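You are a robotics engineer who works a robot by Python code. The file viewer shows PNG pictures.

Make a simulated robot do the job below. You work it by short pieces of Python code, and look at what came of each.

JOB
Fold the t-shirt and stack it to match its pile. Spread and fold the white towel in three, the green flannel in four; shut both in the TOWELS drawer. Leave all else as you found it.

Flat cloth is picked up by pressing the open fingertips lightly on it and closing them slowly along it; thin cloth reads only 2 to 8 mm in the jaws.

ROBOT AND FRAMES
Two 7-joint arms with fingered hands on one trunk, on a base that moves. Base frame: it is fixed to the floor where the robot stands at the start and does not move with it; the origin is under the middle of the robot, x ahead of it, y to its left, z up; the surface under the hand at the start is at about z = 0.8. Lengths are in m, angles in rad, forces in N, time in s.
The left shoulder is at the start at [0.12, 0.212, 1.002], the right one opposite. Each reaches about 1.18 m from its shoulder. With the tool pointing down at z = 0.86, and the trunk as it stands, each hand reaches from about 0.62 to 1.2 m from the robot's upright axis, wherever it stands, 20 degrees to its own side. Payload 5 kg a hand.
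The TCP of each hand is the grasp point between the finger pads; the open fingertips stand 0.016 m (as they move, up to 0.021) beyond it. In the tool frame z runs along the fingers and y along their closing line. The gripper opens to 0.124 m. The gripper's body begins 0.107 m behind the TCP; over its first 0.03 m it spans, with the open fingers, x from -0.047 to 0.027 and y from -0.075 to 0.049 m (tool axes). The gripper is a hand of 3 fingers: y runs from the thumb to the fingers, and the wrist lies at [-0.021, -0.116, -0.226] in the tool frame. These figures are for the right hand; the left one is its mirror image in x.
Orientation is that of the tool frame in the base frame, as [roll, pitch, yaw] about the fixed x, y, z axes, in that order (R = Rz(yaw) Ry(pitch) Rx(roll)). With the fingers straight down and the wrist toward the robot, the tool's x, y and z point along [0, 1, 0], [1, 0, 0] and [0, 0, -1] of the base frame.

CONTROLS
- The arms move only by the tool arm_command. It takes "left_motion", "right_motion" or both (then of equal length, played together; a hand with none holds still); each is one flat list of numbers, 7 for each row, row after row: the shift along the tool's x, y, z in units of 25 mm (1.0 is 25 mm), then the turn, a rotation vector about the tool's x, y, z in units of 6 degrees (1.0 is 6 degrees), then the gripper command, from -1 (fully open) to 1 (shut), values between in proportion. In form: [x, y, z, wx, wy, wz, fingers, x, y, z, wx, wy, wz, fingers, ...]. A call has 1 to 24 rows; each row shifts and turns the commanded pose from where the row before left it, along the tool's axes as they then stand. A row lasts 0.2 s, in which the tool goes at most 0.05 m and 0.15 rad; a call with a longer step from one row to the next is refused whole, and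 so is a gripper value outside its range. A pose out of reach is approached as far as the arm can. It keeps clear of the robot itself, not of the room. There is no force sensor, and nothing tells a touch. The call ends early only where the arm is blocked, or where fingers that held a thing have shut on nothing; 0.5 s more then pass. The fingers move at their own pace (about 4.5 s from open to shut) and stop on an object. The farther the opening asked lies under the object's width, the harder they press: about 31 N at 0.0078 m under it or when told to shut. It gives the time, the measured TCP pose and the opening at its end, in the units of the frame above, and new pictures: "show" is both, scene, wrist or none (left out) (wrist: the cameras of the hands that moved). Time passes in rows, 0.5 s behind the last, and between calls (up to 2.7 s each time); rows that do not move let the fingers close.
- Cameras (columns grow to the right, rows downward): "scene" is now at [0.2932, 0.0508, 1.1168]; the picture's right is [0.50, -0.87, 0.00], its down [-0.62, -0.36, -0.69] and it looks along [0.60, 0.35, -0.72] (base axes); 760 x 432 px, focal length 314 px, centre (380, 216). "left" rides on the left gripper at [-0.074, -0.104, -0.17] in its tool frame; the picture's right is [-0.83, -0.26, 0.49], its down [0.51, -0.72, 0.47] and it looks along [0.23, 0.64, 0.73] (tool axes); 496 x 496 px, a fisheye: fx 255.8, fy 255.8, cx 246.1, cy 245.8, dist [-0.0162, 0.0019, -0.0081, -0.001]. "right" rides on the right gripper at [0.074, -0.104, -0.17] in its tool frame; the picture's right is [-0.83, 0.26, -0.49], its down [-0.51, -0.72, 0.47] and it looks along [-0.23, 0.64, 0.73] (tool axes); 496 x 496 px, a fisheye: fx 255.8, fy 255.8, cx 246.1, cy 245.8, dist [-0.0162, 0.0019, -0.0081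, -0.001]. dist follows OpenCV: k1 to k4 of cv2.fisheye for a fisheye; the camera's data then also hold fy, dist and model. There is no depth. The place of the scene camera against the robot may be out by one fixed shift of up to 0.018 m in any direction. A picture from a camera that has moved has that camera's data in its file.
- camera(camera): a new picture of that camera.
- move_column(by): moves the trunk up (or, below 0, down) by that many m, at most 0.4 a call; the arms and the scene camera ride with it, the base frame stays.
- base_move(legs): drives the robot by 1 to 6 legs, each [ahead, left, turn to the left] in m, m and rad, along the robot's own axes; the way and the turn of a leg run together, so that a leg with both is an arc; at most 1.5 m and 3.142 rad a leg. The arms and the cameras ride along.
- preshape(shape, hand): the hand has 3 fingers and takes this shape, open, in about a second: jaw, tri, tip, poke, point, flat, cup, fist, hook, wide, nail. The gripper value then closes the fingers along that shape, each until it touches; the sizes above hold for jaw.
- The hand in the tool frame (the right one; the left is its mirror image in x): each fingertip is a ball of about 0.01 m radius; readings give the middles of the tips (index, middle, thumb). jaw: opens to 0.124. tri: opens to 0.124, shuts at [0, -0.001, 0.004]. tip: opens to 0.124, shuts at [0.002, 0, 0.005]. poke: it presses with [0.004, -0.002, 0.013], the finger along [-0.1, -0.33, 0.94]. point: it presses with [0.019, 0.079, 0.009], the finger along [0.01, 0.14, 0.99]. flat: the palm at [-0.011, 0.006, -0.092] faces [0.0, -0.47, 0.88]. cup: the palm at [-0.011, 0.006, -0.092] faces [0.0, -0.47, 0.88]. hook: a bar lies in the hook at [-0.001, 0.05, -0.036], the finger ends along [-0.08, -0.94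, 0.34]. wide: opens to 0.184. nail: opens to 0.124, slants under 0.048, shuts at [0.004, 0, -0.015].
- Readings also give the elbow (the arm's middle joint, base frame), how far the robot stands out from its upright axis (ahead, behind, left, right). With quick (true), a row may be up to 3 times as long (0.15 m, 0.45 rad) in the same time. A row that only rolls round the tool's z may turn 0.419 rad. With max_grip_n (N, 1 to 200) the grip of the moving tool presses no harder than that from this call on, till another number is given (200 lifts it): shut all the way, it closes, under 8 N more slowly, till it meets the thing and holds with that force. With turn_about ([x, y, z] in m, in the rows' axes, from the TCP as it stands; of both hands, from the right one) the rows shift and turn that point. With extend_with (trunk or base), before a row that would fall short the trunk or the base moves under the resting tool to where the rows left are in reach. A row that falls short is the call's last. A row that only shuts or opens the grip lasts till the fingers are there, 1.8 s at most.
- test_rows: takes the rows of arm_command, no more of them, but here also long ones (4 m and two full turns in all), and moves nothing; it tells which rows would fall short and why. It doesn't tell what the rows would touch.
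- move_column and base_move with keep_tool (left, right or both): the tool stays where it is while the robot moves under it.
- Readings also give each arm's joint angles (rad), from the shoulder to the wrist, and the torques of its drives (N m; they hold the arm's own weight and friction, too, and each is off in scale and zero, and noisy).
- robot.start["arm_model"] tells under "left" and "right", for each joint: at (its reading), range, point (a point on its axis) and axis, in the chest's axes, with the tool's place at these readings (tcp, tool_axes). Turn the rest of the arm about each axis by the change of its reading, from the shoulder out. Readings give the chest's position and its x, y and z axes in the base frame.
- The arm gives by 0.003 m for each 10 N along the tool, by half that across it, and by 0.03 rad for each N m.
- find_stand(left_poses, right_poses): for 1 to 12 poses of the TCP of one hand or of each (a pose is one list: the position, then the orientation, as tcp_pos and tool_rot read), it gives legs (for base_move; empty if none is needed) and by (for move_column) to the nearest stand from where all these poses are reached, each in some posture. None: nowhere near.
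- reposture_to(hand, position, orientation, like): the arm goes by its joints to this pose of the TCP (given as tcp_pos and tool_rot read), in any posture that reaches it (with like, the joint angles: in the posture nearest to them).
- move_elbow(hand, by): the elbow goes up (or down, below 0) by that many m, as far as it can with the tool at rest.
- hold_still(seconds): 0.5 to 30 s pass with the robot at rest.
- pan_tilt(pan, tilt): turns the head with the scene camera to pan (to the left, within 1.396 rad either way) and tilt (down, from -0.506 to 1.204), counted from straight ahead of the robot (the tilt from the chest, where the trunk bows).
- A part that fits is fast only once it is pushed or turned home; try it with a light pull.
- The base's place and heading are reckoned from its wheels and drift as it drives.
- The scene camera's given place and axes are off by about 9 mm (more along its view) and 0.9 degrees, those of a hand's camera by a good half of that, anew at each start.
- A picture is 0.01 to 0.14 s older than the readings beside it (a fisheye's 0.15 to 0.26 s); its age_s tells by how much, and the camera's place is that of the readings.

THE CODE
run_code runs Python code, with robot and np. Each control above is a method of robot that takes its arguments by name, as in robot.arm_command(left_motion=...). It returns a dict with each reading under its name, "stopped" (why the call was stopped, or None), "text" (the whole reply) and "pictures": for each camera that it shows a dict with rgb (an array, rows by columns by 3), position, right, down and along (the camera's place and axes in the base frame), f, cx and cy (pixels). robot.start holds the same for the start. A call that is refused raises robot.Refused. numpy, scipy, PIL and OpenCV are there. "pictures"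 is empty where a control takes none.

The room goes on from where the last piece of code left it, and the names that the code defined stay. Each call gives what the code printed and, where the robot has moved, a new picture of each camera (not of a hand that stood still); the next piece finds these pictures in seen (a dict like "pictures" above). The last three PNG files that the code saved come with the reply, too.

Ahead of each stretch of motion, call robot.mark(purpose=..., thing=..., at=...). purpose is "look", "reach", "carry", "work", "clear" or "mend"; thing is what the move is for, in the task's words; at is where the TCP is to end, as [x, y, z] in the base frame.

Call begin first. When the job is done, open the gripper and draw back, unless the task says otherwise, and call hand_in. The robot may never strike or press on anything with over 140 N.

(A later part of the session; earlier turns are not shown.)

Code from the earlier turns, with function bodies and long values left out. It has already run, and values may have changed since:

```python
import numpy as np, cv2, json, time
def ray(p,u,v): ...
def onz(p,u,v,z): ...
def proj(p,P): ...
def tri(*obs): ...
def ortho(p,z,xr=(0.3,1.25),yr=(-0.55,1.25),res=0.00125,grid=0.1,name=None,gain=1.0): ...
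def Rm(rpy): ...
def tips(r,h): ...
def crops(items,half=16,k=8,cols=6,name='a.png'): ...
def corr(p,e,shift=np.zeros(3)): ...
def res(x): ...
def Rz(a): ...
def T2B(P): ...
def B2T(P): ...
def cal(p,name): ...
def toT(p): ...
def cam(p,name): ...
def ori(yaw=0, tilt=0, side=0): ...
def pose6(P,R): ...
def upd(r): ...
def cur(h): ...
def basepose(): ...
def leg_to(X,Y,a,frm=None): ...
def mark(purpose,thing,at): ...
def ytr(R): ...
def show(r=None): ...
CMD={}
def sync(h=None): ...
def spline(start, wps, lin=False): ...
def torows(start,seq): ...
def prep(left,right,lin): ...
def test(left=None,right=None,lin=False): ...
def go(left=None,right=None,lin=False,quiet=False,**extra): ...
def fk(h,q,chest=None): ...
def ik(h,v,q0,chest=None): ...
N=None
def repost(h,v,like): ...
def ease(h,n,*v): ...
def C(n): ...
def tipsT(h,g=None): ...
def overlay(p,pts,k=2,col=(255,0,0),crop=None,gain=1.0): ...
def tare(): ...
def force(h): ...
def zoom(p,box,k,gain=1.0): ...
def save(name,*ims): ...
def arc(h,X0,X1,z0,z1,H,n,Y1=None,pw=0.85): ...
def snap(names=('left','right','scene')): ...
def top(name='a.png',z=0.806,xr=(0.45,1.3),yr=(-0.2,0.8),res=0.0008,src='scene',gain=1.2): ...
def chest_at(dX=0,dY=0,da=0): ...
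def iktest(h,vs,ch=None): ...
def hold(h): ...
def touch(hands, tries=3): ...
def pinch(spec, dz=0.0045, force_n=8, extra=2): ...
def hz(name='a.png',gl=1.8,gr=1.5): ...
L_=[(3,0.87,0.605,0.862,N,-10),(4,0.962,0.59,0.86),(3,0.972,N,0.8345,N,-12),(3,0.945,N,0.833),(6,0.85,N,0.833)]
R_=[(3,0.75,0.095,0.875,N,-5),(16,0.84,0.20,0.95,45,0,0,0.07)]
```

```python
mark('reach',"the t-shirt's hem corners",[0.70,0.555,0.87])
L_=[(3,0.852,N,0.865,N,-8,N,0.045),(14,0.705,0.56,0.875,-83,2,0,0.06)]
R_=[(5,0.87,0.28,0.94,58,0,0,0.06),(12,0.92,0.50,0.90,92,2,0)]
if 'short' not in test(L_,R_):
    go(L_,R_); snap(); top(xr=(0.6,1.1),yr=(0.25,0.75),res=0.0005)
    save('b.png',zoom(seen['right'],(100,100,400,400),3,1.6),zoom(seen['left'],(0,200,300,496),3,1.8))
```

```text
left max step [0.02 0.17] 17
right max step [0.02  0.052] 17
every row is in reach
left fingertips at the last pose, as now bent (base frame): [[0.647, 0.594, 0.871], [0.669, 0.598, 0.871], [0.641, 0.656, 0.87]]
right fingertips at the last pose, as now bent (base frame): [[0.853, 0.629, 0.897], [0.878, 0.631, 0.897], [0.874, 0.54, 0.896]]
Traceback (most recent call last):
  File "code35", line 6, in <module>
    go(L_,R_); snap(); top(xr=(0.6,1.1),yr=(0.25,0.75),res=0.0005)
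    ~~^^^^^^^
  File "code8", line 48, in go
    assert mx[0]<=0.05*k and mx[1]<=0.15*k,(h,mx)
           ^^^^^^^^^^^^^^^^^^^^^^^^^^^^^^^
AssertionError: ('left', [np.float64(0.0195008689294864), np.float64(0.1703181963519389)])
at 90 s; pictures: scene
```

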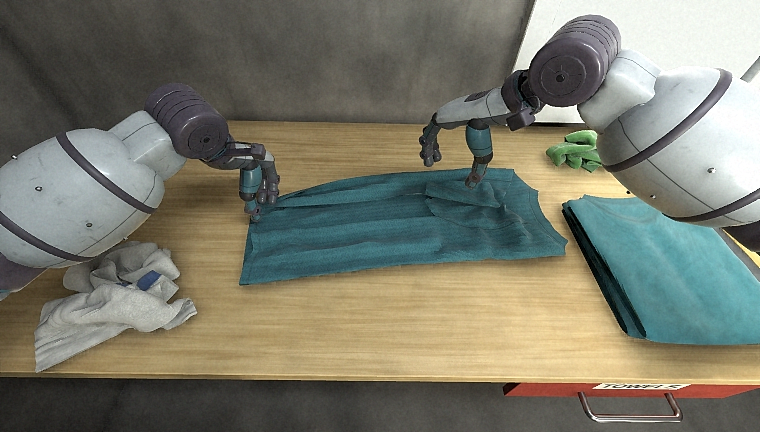

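```python
_prep0=prep
def prep(left,right,lin,k=1):
    Q,n=_prep0(left,right,lin)
    f=max(max(m[0]/(0.047*k),m[1]/(0.142*k)) for m in [torows(CMD[h],Q[h])[1] for h in Q])
    if f>1:
        m=int(np.ceil(n*f))
        for h in Q:
            V=np.vstack([CMD[h],Q[h]]); t=np.linspace(0,n,m+1)[1:]
            Q[h]=np.stack([np.interp(t,np.arange(n+1),V[:,i]) for i in range(7)],1)
        n=m
    return Q,n
go(L_,R_); snap(); top(xr=(0.6,1.1),yr=(0.25,0.75),res=0.0005)
save('b.png',zoom(seen['right'],(100,100,400,400),3,1.6),zoom(seen['left'],(0,200,300,496),3,1.8))
```

```text
left [0.7041 0.5602 0.8747] err [-0.9  0.2 -0.3] [-83.1   2.1   0.2] gap 0.0585 q [1.066, 1.107, -0.648, 2.107, 1.651, -1.204, -0.723] tq [25.13, 19.2, 14.44, 5.19, 0.75, 0.96, 0.29]
right [0.9197 0.5007 0.9   ] err [-0.3  0.7  0. ] [92.   2.1  0.1] gap 0.0609 q [1.604, 0.204, -1.011, 1.323, 1.426, -1.319, -0.698] tq [45.54, -2.62, 16.6, 8.06, 0.98, 1.06, 0.18]
at 95 s; pictures: scene, right, left, a.png, b.png
```

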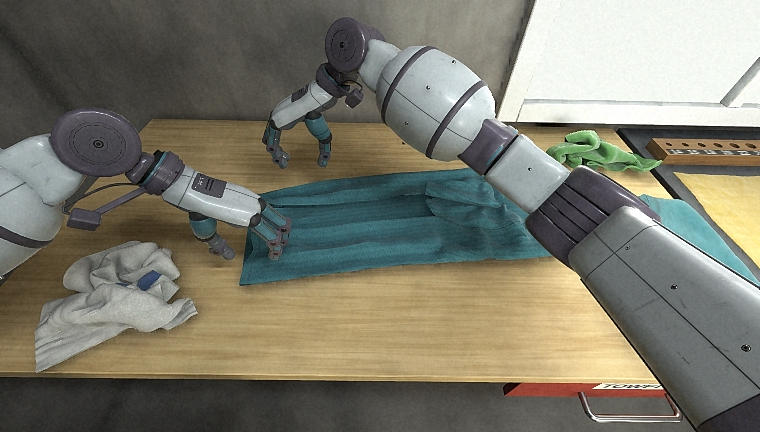

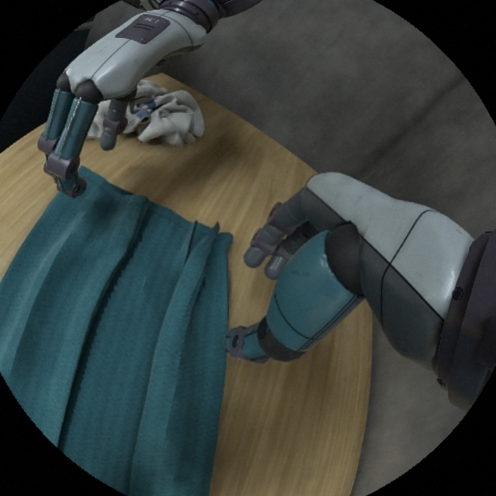

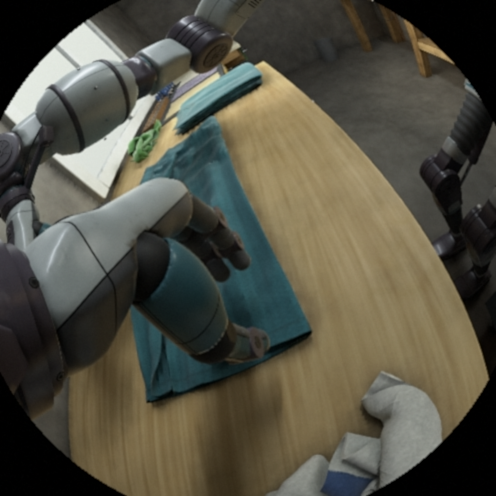

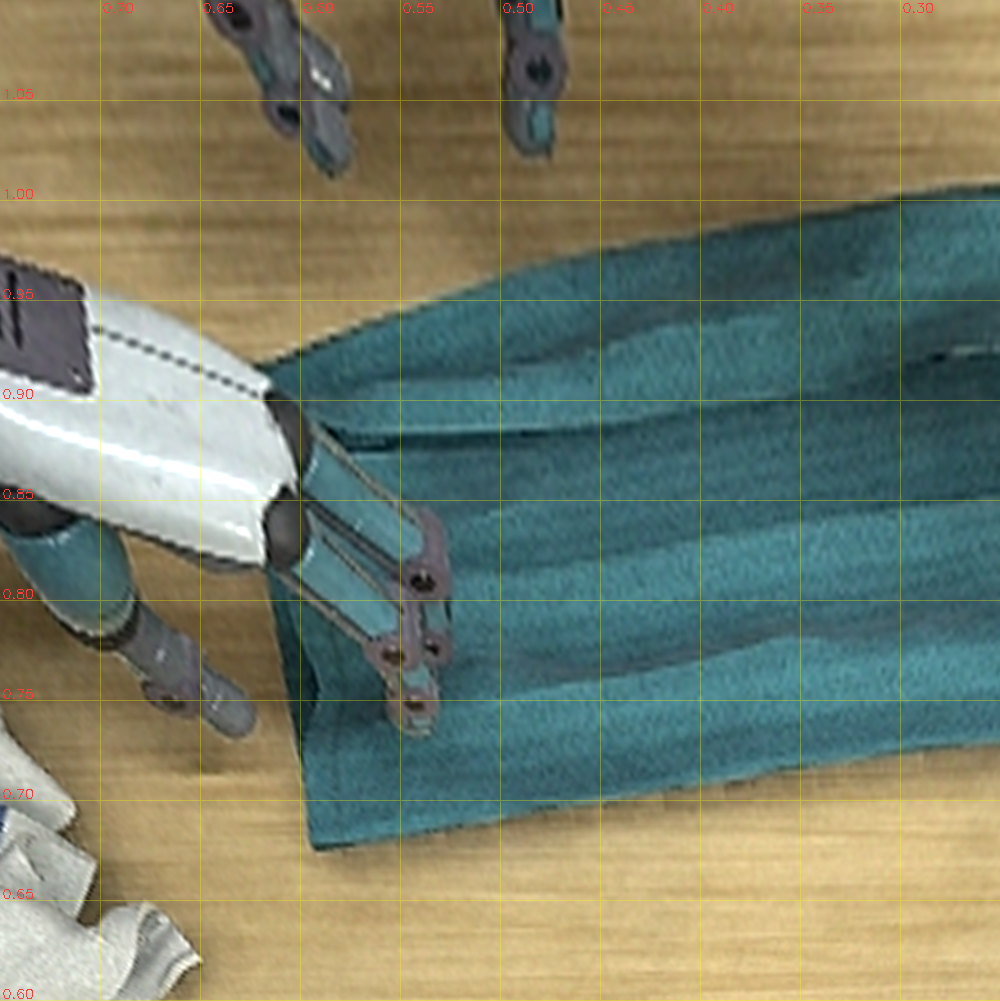

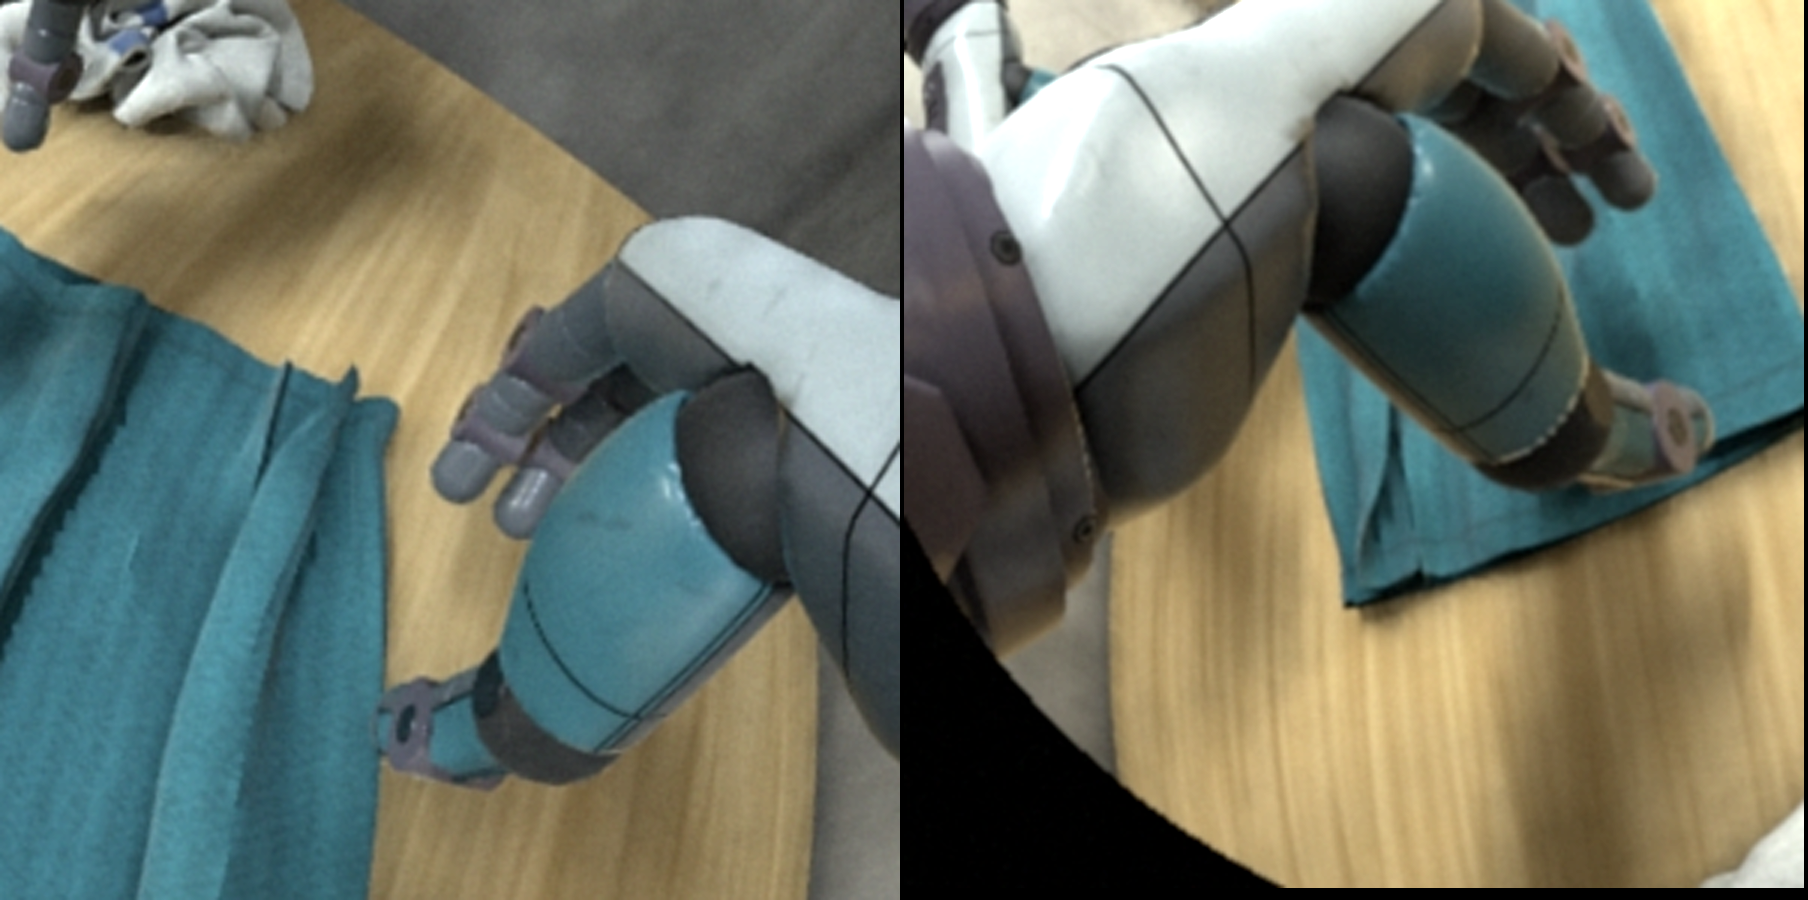

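```python
save('a.png',ortho(C('right'),0.808,xr=(0.64,1.02),yr=(0.4,0.7),res=0.0004,grid=0.025,gain=1.7),ortho(C('left'),0.808,xr=(0.64,1.02),yr=(0.4,0.7),res=0.0004,grid=0.025,gain=1.9))
```

```text
at 95 s; pictures: a.png
```

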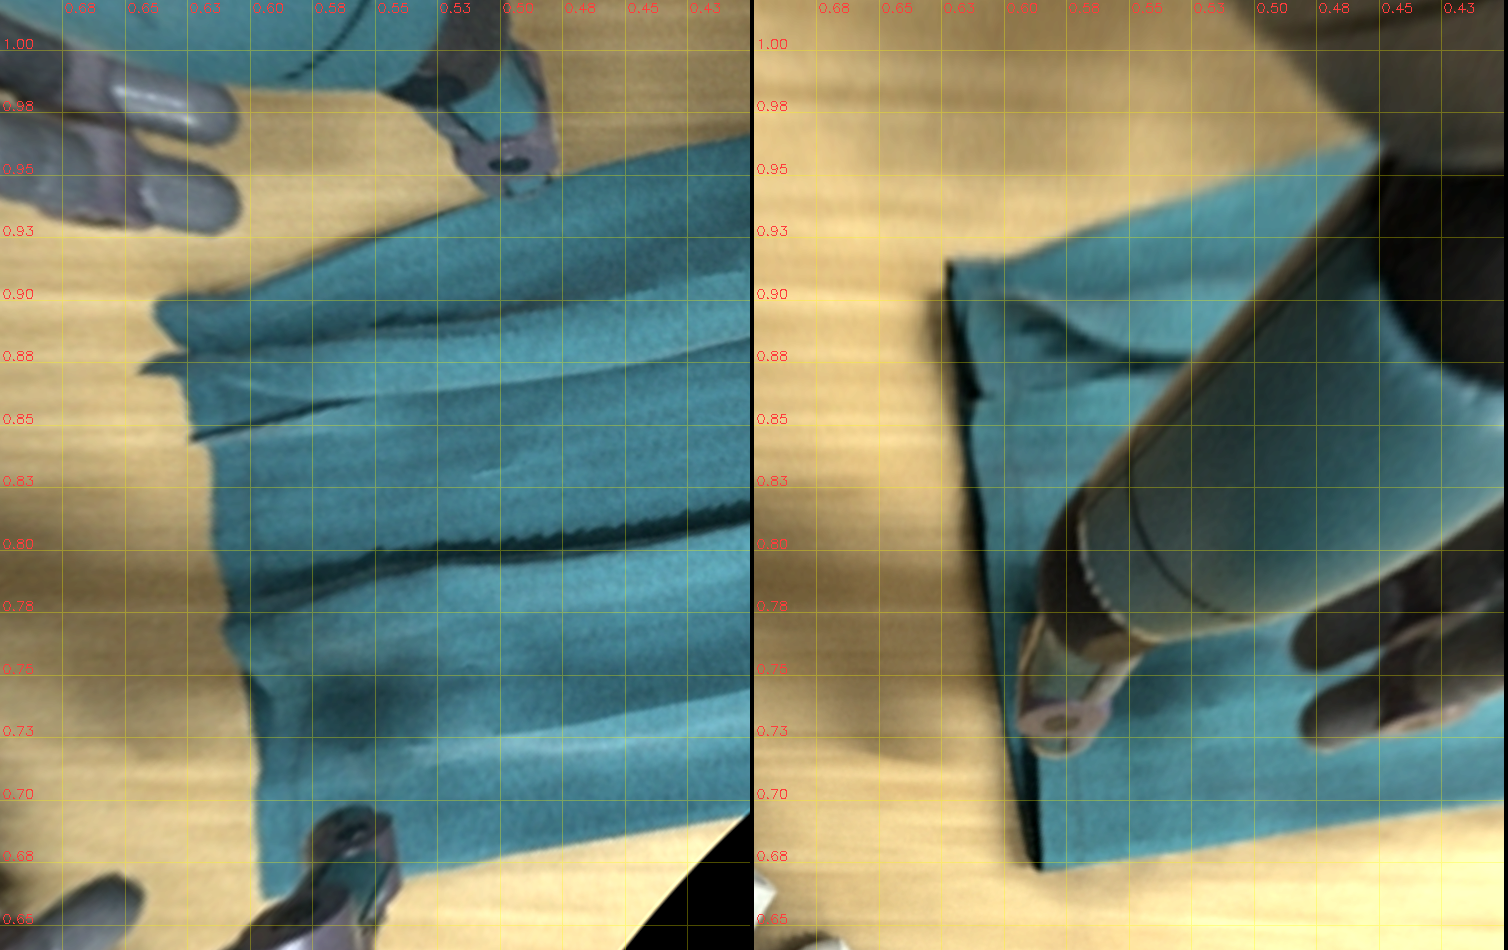

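```python
mark('reach',"the t-shirt's hem corners",[0.7026,0.547,0.82])
go([(5,0.7026,0.548,0.842,-82,2,0),(3,N,N,0.8205)],[(5,0.894,0.572,0.852,100,2,0),(3,N,N,0.819)])
print(touch(['left','right']))
mark('work','pinch the t-shirt',[0.706,0.523,0.818])
pinch({'left':1,'right':-1},force_n=12)
zl,zr=cur('left')[0][2],cur('right')[0][2]
mark('work','fold the t-shirt in half',[0.76,0.0,0.85])
go([(1,N,N,zl),(2,N,N,zl+0.001),(5,0.708,0.51,0.862,-84,-5)],[(1,N,N,zr),(2,N,N,zr+0.001),(5,0.912,0.535,0.86,98,8)])
snap(); top(xr=(0.6,1.1),yr=(-0.15,0.75),res=0.0007); hz('b.png')
```

```text
left [0.7017 0.5485 0.8225] err [-0.9  0.5  2. ] [-82.    1.8   0.1] gap 0.0588 q [1.007, 1.073, -0.688, 2.086, 1.564, -1.143, -0.728] tq [21.46, 19.15, 10.74, 5.51, 0.38, 0.49, 0.27]
right [0.8934 0.5719 0.8208] err [-0.6 -0.1  1.8] [100.2   1.9  -0.2] gap 0.061 q [1.552, 0.073, -1.077, 1.183, 1.415, -1.272, -0.866] tq [43.38, -4.47, 14.31, 8.77, 0.97, 0.64, 0.19]
{'left': np.float64(0.8225), 'right': np.float64(0.8208)}
left [0.7056 0.5228 0.8207] err [-0.5 -0.5  2.7] [-81.9   2.    0.1] gap 0.0133 q [1.04, 1.026, -0.724, 2.087, 1.522, -1.148, -0.679] tq [21.92, 17.34, 11.15, 5.94, 0.23, 0.83, 0.19]
right [0.8975 0.5482 0.8189] err [-0.9  0.8  2.6] [100.2   2.1  -0.2] gap 0.0155 q [1.539, 0.11, -1.063, 1.206, 1.426, -1.283, -0.883] tq [41.08, -2.14, 13.19, 6.63, 0.28, 0.26, 0.06]
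left [[-0.0073, 0.0117, 0.0039], [0.015, 0.013, 0.0043], [-0.0003, -0.0133, 0.003]]
right [[0.0076, 0.0152, 0.0041], [-0.0162, 0.0146, 0.0041], [0.0006, -0.0109, 0.0014]]
left [0.7068 0.5097 0.8617] err [-1.2 -0.3 -0.3] [-83.8  -5.1   0. ] gap 0.0133 q [1.18, 0.967, -0.766, 2.126, 1.463, -1.333, -0.55] tq [28.15, 15.1, 13.53, 5.73, 0.62, 0.82, 0.29]
right [0.913  0.5351 0.8592] err [ 1.   0.1 -0.8] [98.   7.9  0. ] gap 0.0139 q [1.546, 0.15, -1.0, 1.234, 1.497, -1.269, -0.883] tq [45.63, -4.24, 15.81, 9.18, 1.41, 0.98, 0.32]
at 103 s; pictures: scene, right, left, a.png, b.png
```

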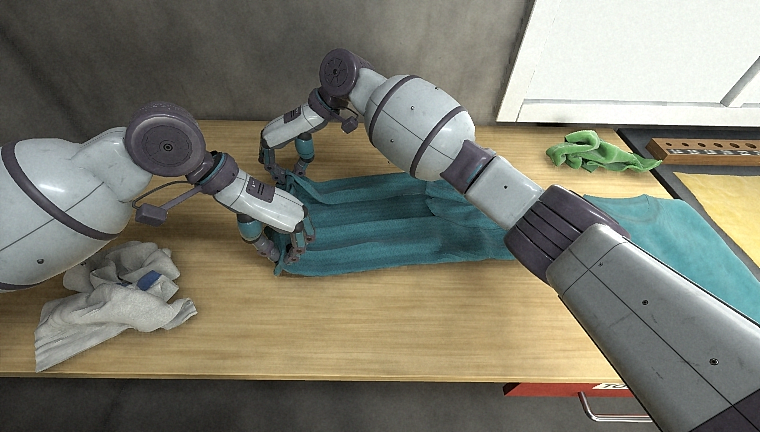

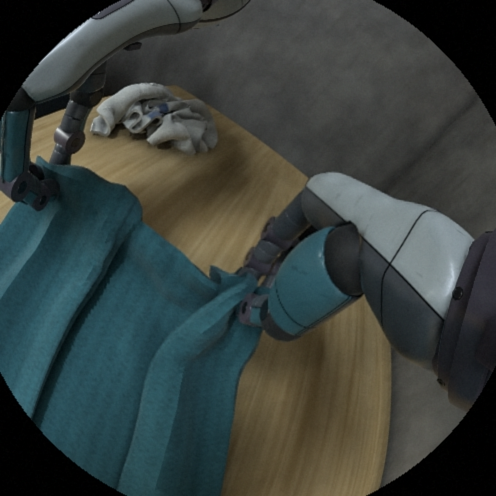

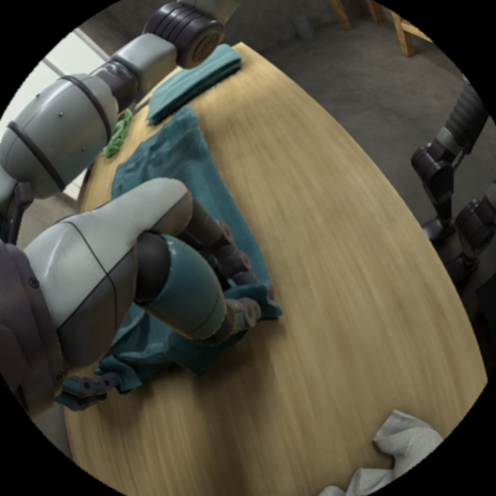

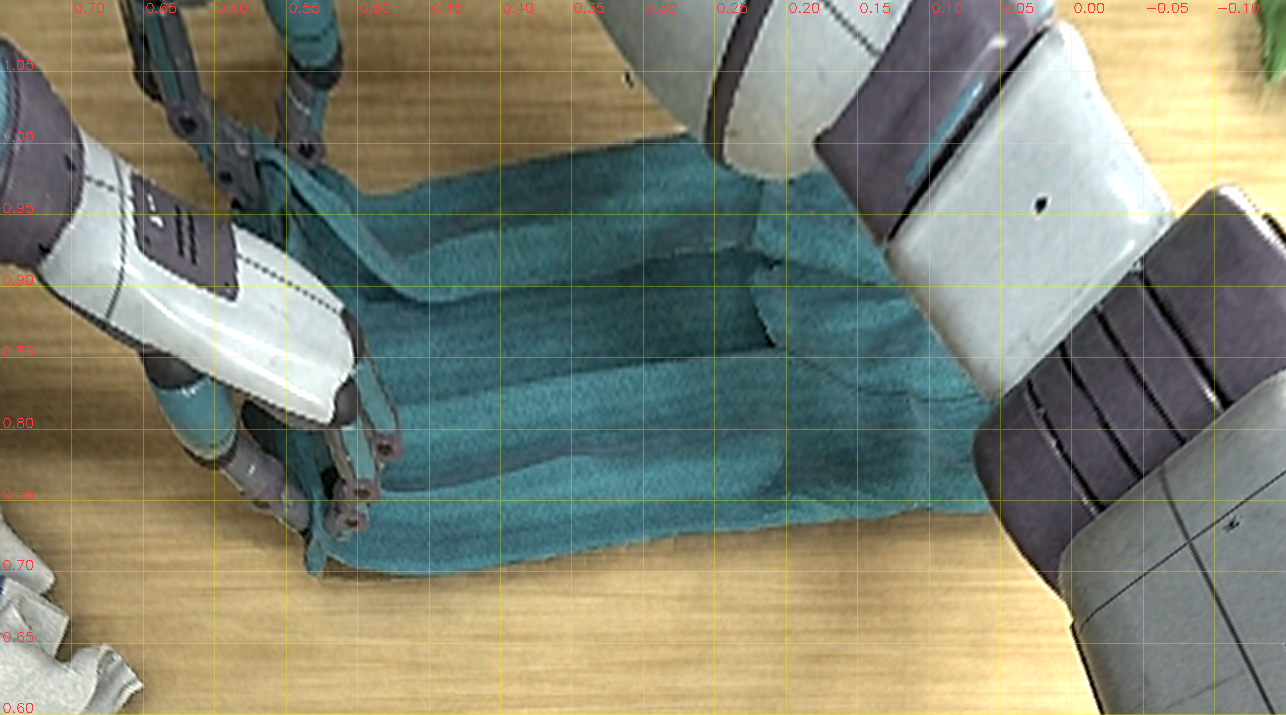

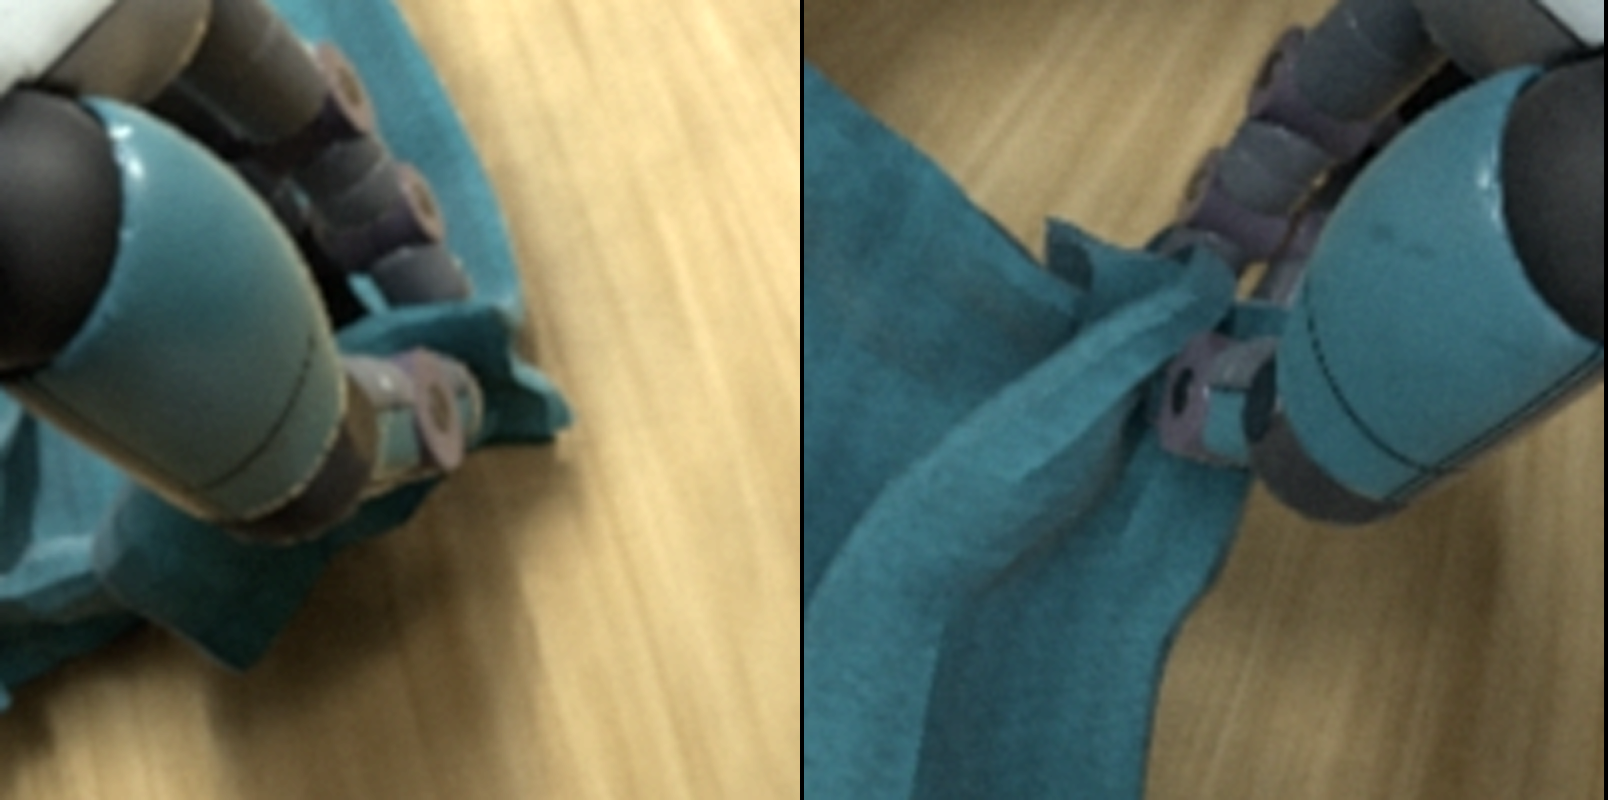

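```python
L_=[(6,0.725,0.405,0.945,-86,-10),(6,0.745,0.285,1.025,N,-15),(6,0.765,0.175,0.955,N,-28),(5,0.778,0.09,0.878,N,-38)]
R_=[(6,0.942,0.425,0.945,96,14),(6,0.965,0.30,1.025,94,20),(6,0.985,0.19,0.955,N,30),(5,0.997,0.105,0.878,N,38)]
if 'short' not in test(L_,R_):
    QL=spline(CMD['left'],L_);QR=spline(CMD['right'],R_)
    go(QL[:12],QR[:12]); snap(); hz('b.png'); save('a.png',zoom(seen['scene'],(200,20,600,320),3,1.4))
```

```text
left max step [0.027 0.043] 23
right max step [0.028 0.031] 23
every row is in reach
left fingertips at the last pose, as now bent (base frame): [[0.758, 0.156, 0.867], [0.782, 0.159, 0.867], [0.762, 0.175, 0.884]]
right fingertips at the last pose, as now bent (base frame): [[0.972, 0.212, 0.883], [0.995, 0.217, 0.884], [0.983, 0.193, 0.871]]
left [0.7447 0.2835 1.0248] err [-0.3 -1.5 -0.2] [-85.9 -14.7  -0.1] gap 0.0131 q [1.669, 0.401, -0.958, 1.939, 1.396, -1.716, -0.12] tq [40.5, -1.54, 13.92, 3.54, 0.21, 0.89, 0.19]
right [0.9653 0.2989 1.0251] err [ 0.3 -1.1  0.1] [93.9 20.1  0.1] gap 0.0139 q [1.599, 0.457, -0.723, 1.3, 1.808, -1.456, -0.979] tq [46.34, 4.05, 15.2, 7.78, 1.68, 0.91, 0.25]
at 107 s; pictures: scene, right, left, b.png, a.png
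```

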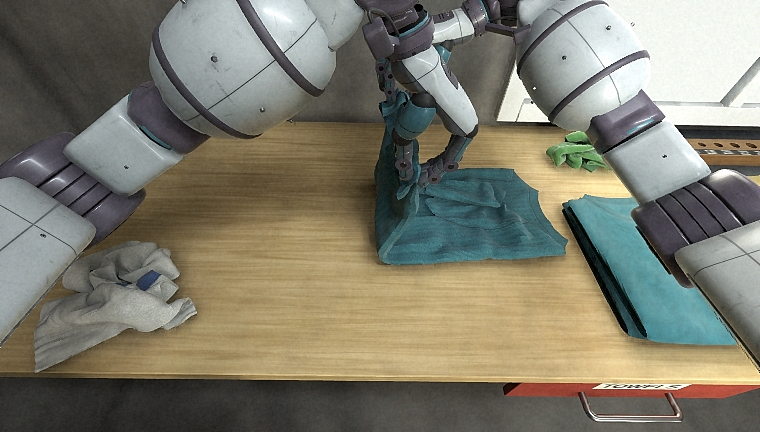

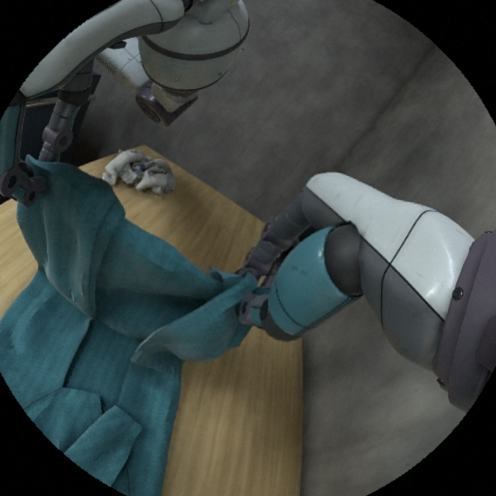

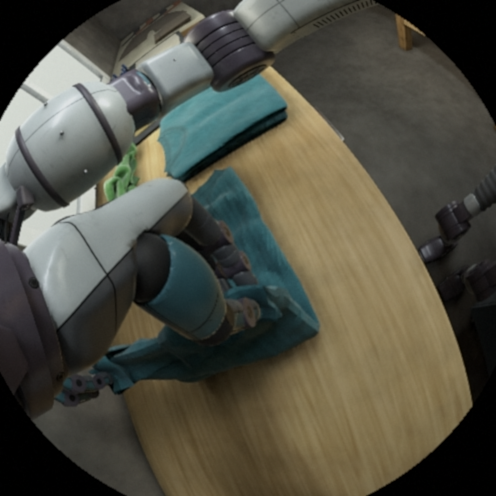

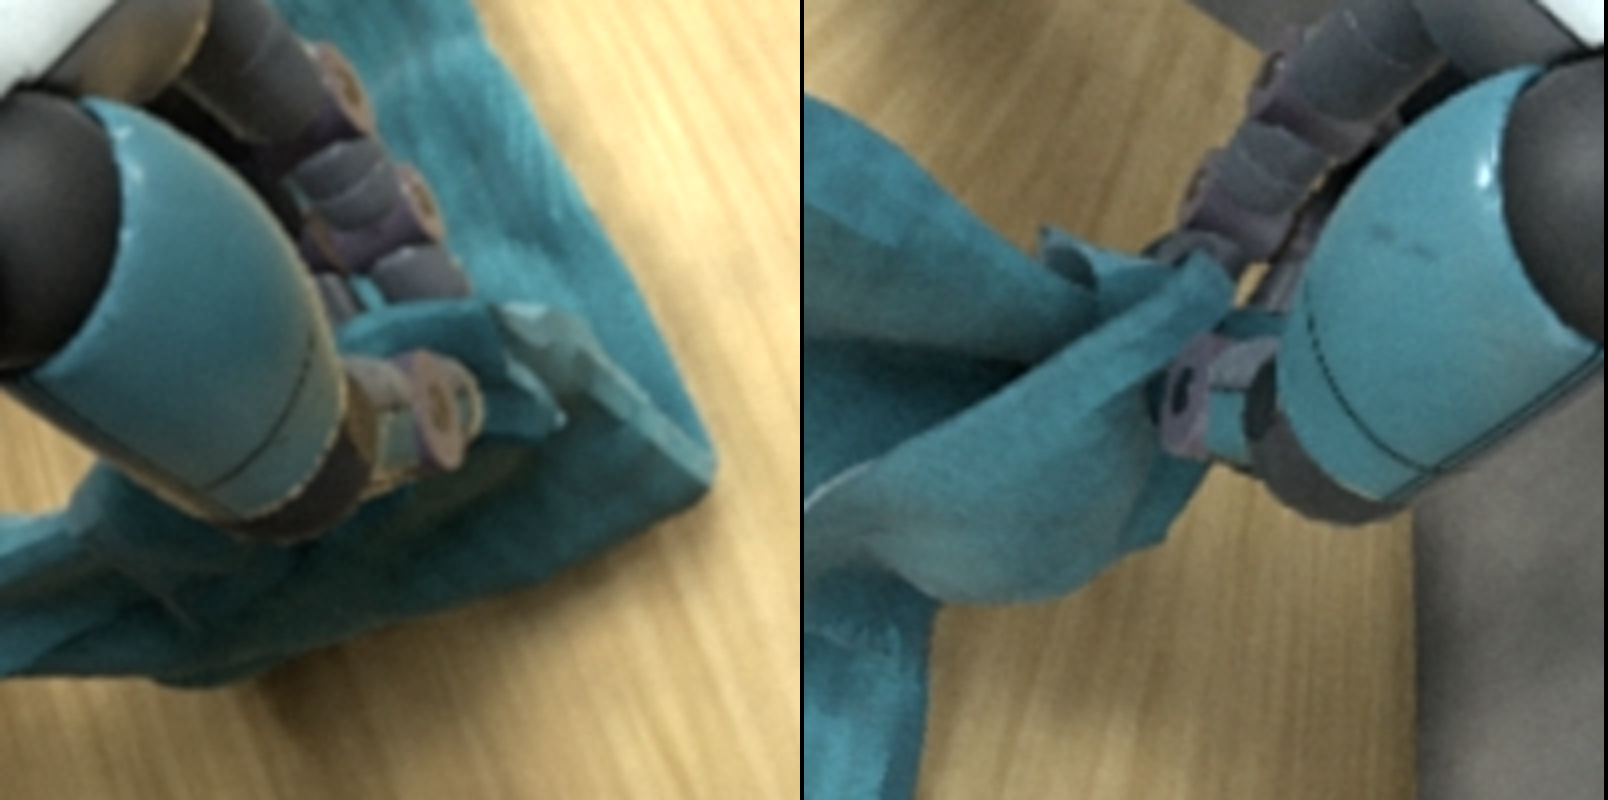

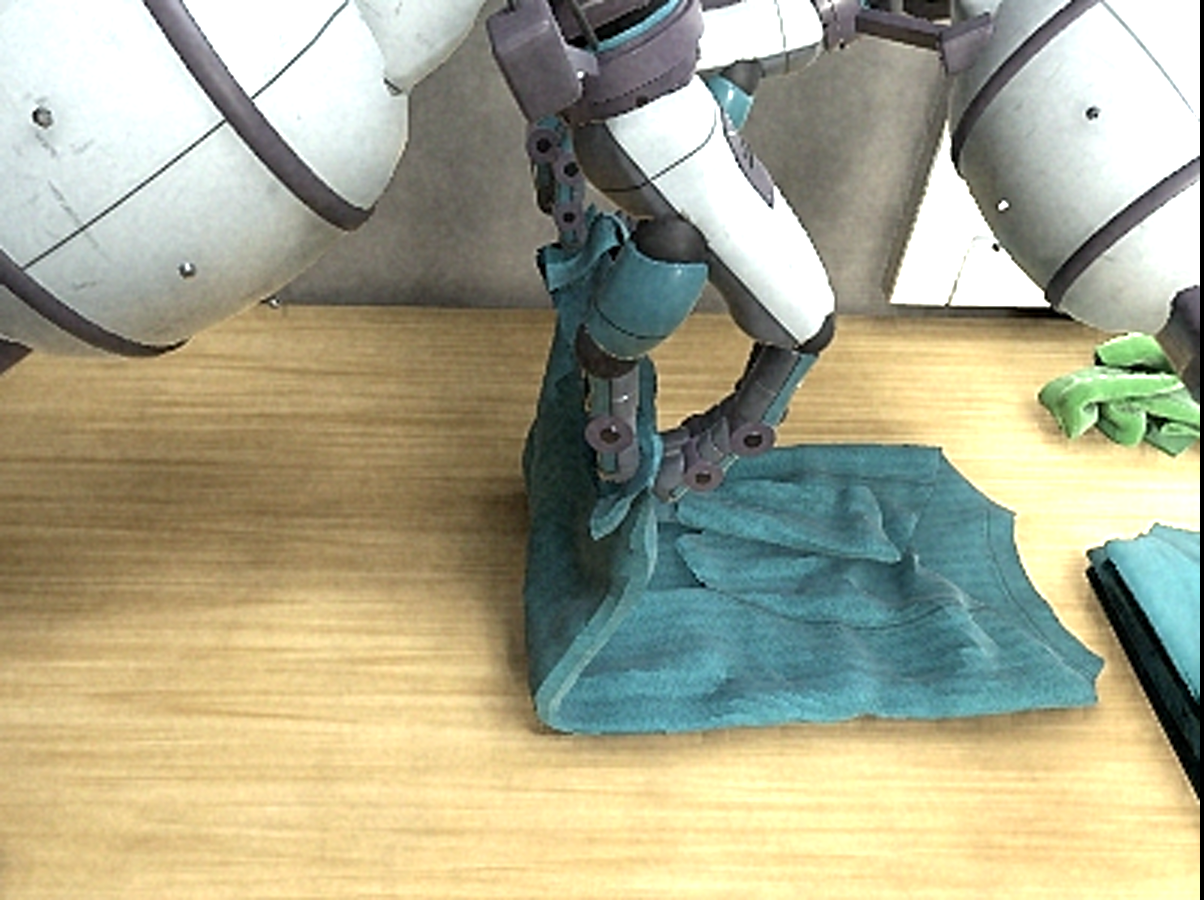

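```python
QR2=QR[12:].copy(); QR2[:,0]+=np.linspace(0.001,0.005,len(QR2))
go(QL[12:],QR2); snap(); top(xr=(0.6,1.15),yr=(-0.15,0.5),res=0.0006)
save('b.png',zoom(seen['left'],(0,100,396,496),2,1.6),zoom(seen['right'],(0,100,396,496),2,1.6))
```

```text
left [0.7775 0.0898 0.8779] err [-0.5 -0.2 -0.1] [-86.1 -37.8   0. ] gap 0.0131 q [1.871, -0.087, -1.506, 1.311, 1.351, -1.613, -0.113] tq [43.16, -5.51, 15.0, 3.99, 0.11, 0.19, 0.14]
right [1.0019 0.1059 0.8783] err [-0.1  0.9  0.3] [94.2 38.  -0.2] gap 0.0138 q [1.485, 0.492, -0.555, 0.74, 2.033, -1.679, -1.581] tq [45.62, 12.46, 10.81, 10.66, 2.06, 0.25, 0.26]
at 110 s; pictures: scene, right, left, a.png, b.png
```

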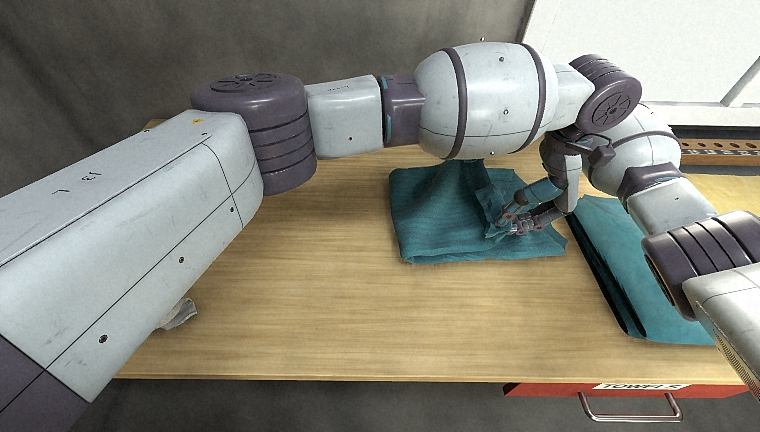

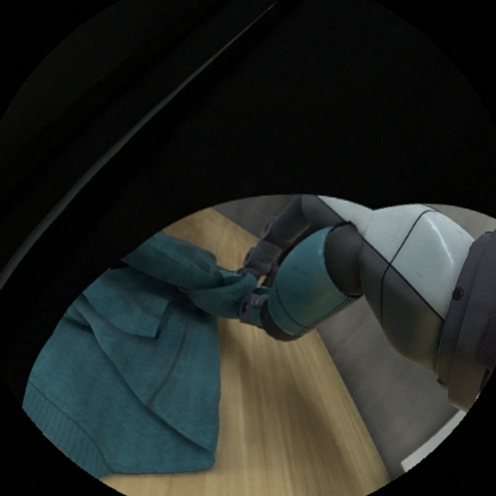

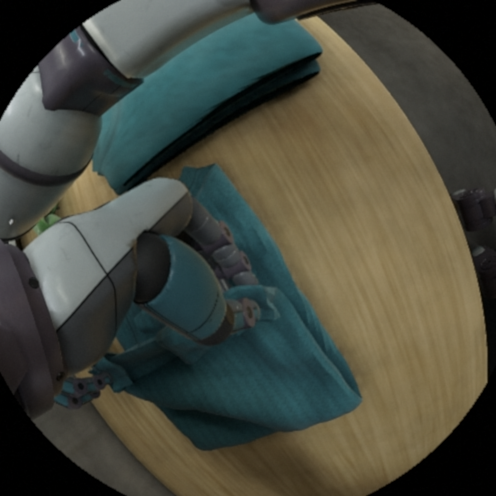

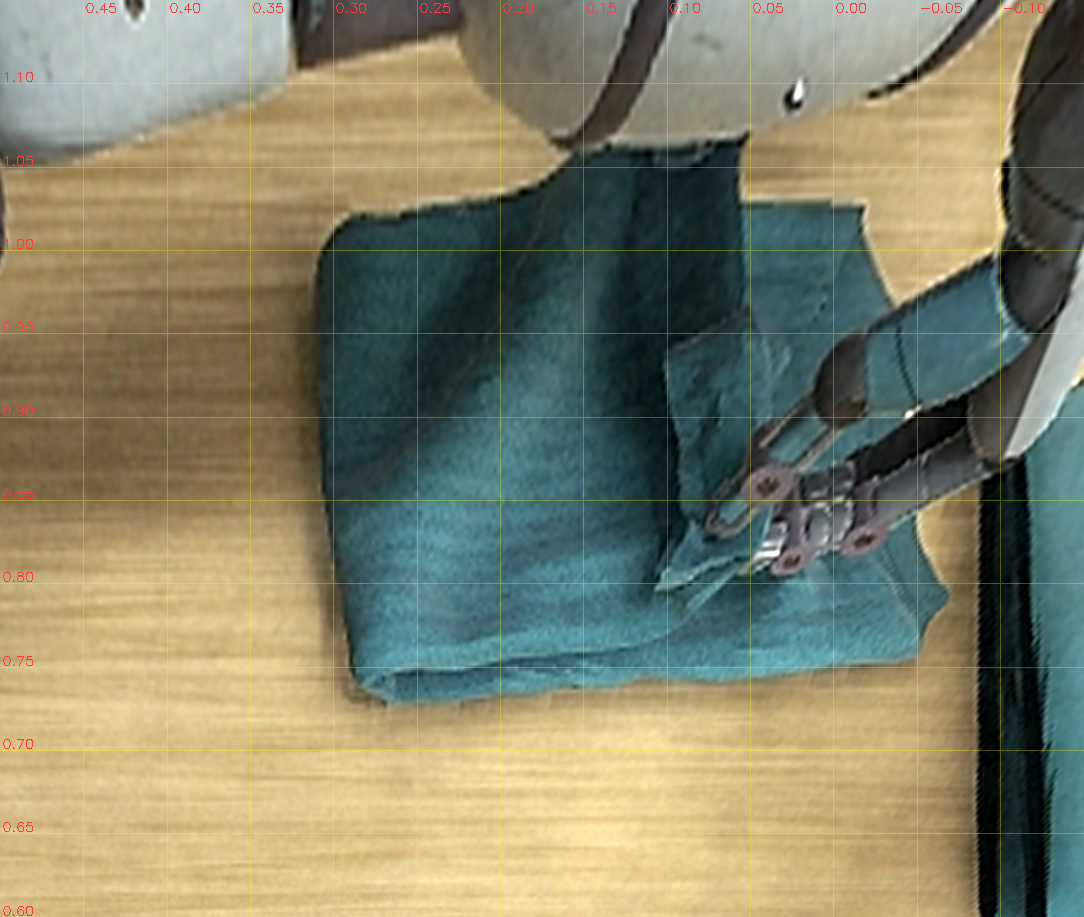

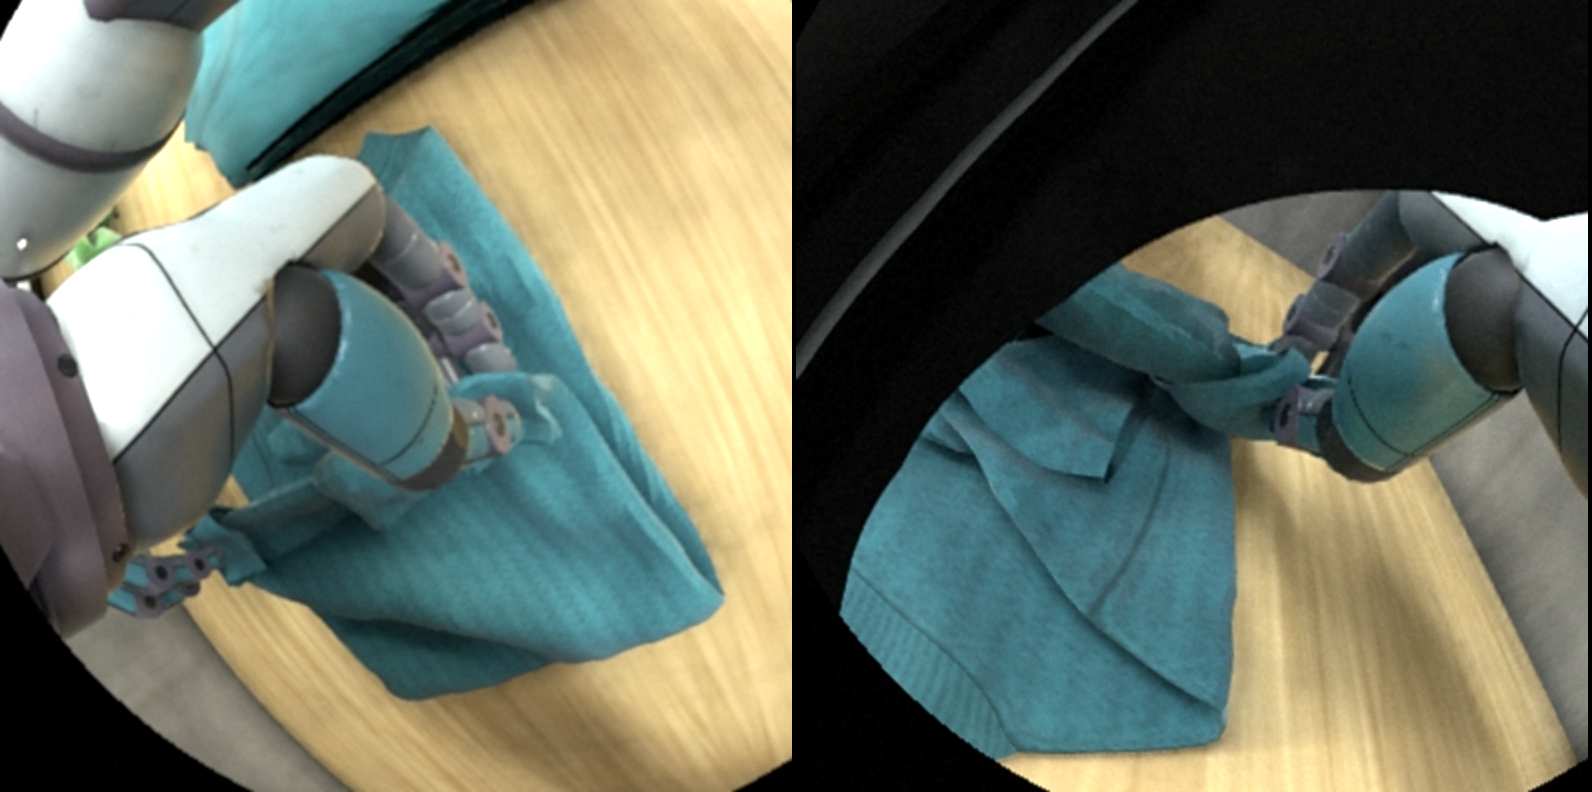

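```python
mark('work','fold the t-shirt in half',[0.783,0.03,0.846])
go([(5,0.783,0.032,0.848,N,-38)],[(5,1.003,0.043,0.848,N,38)])
snap(); top(xr=(0.6,1.15),yr=(-0.15,0.5),res=0.0006)
save('b.png',zoom(seen['left'],(0,100,396,496),2,1.6),zoom(seen['right'],(0,100,396,496),2,1.6))
```

```text
left [0.7821 0.0321 0.8474] err [-0.9  0.1 -0.6] [-85.9 -37.9   0.3] gap 0.0131 q [1.836, -0.225, -1.522, 1.117, 1.311, -1.576, -0.164] tq [42.54, -7.33, 13.98, 3.25, 0.08, 0.05, 0.17]
right [1.0032 0.0426 0.8477] err [ 0.2 -0.4 -0.3] [94.1 38.  -0.1] gap 0.0138 q [1.569, 0.469, -0.56, 0.45, 1.986, -1.805, -1.761] tq [46.25, 10.78, 7.8, 9.95, 2.05, -0.19, 0.29]
at 113 s; pictures: scene, right, left, a.png, b.png
```

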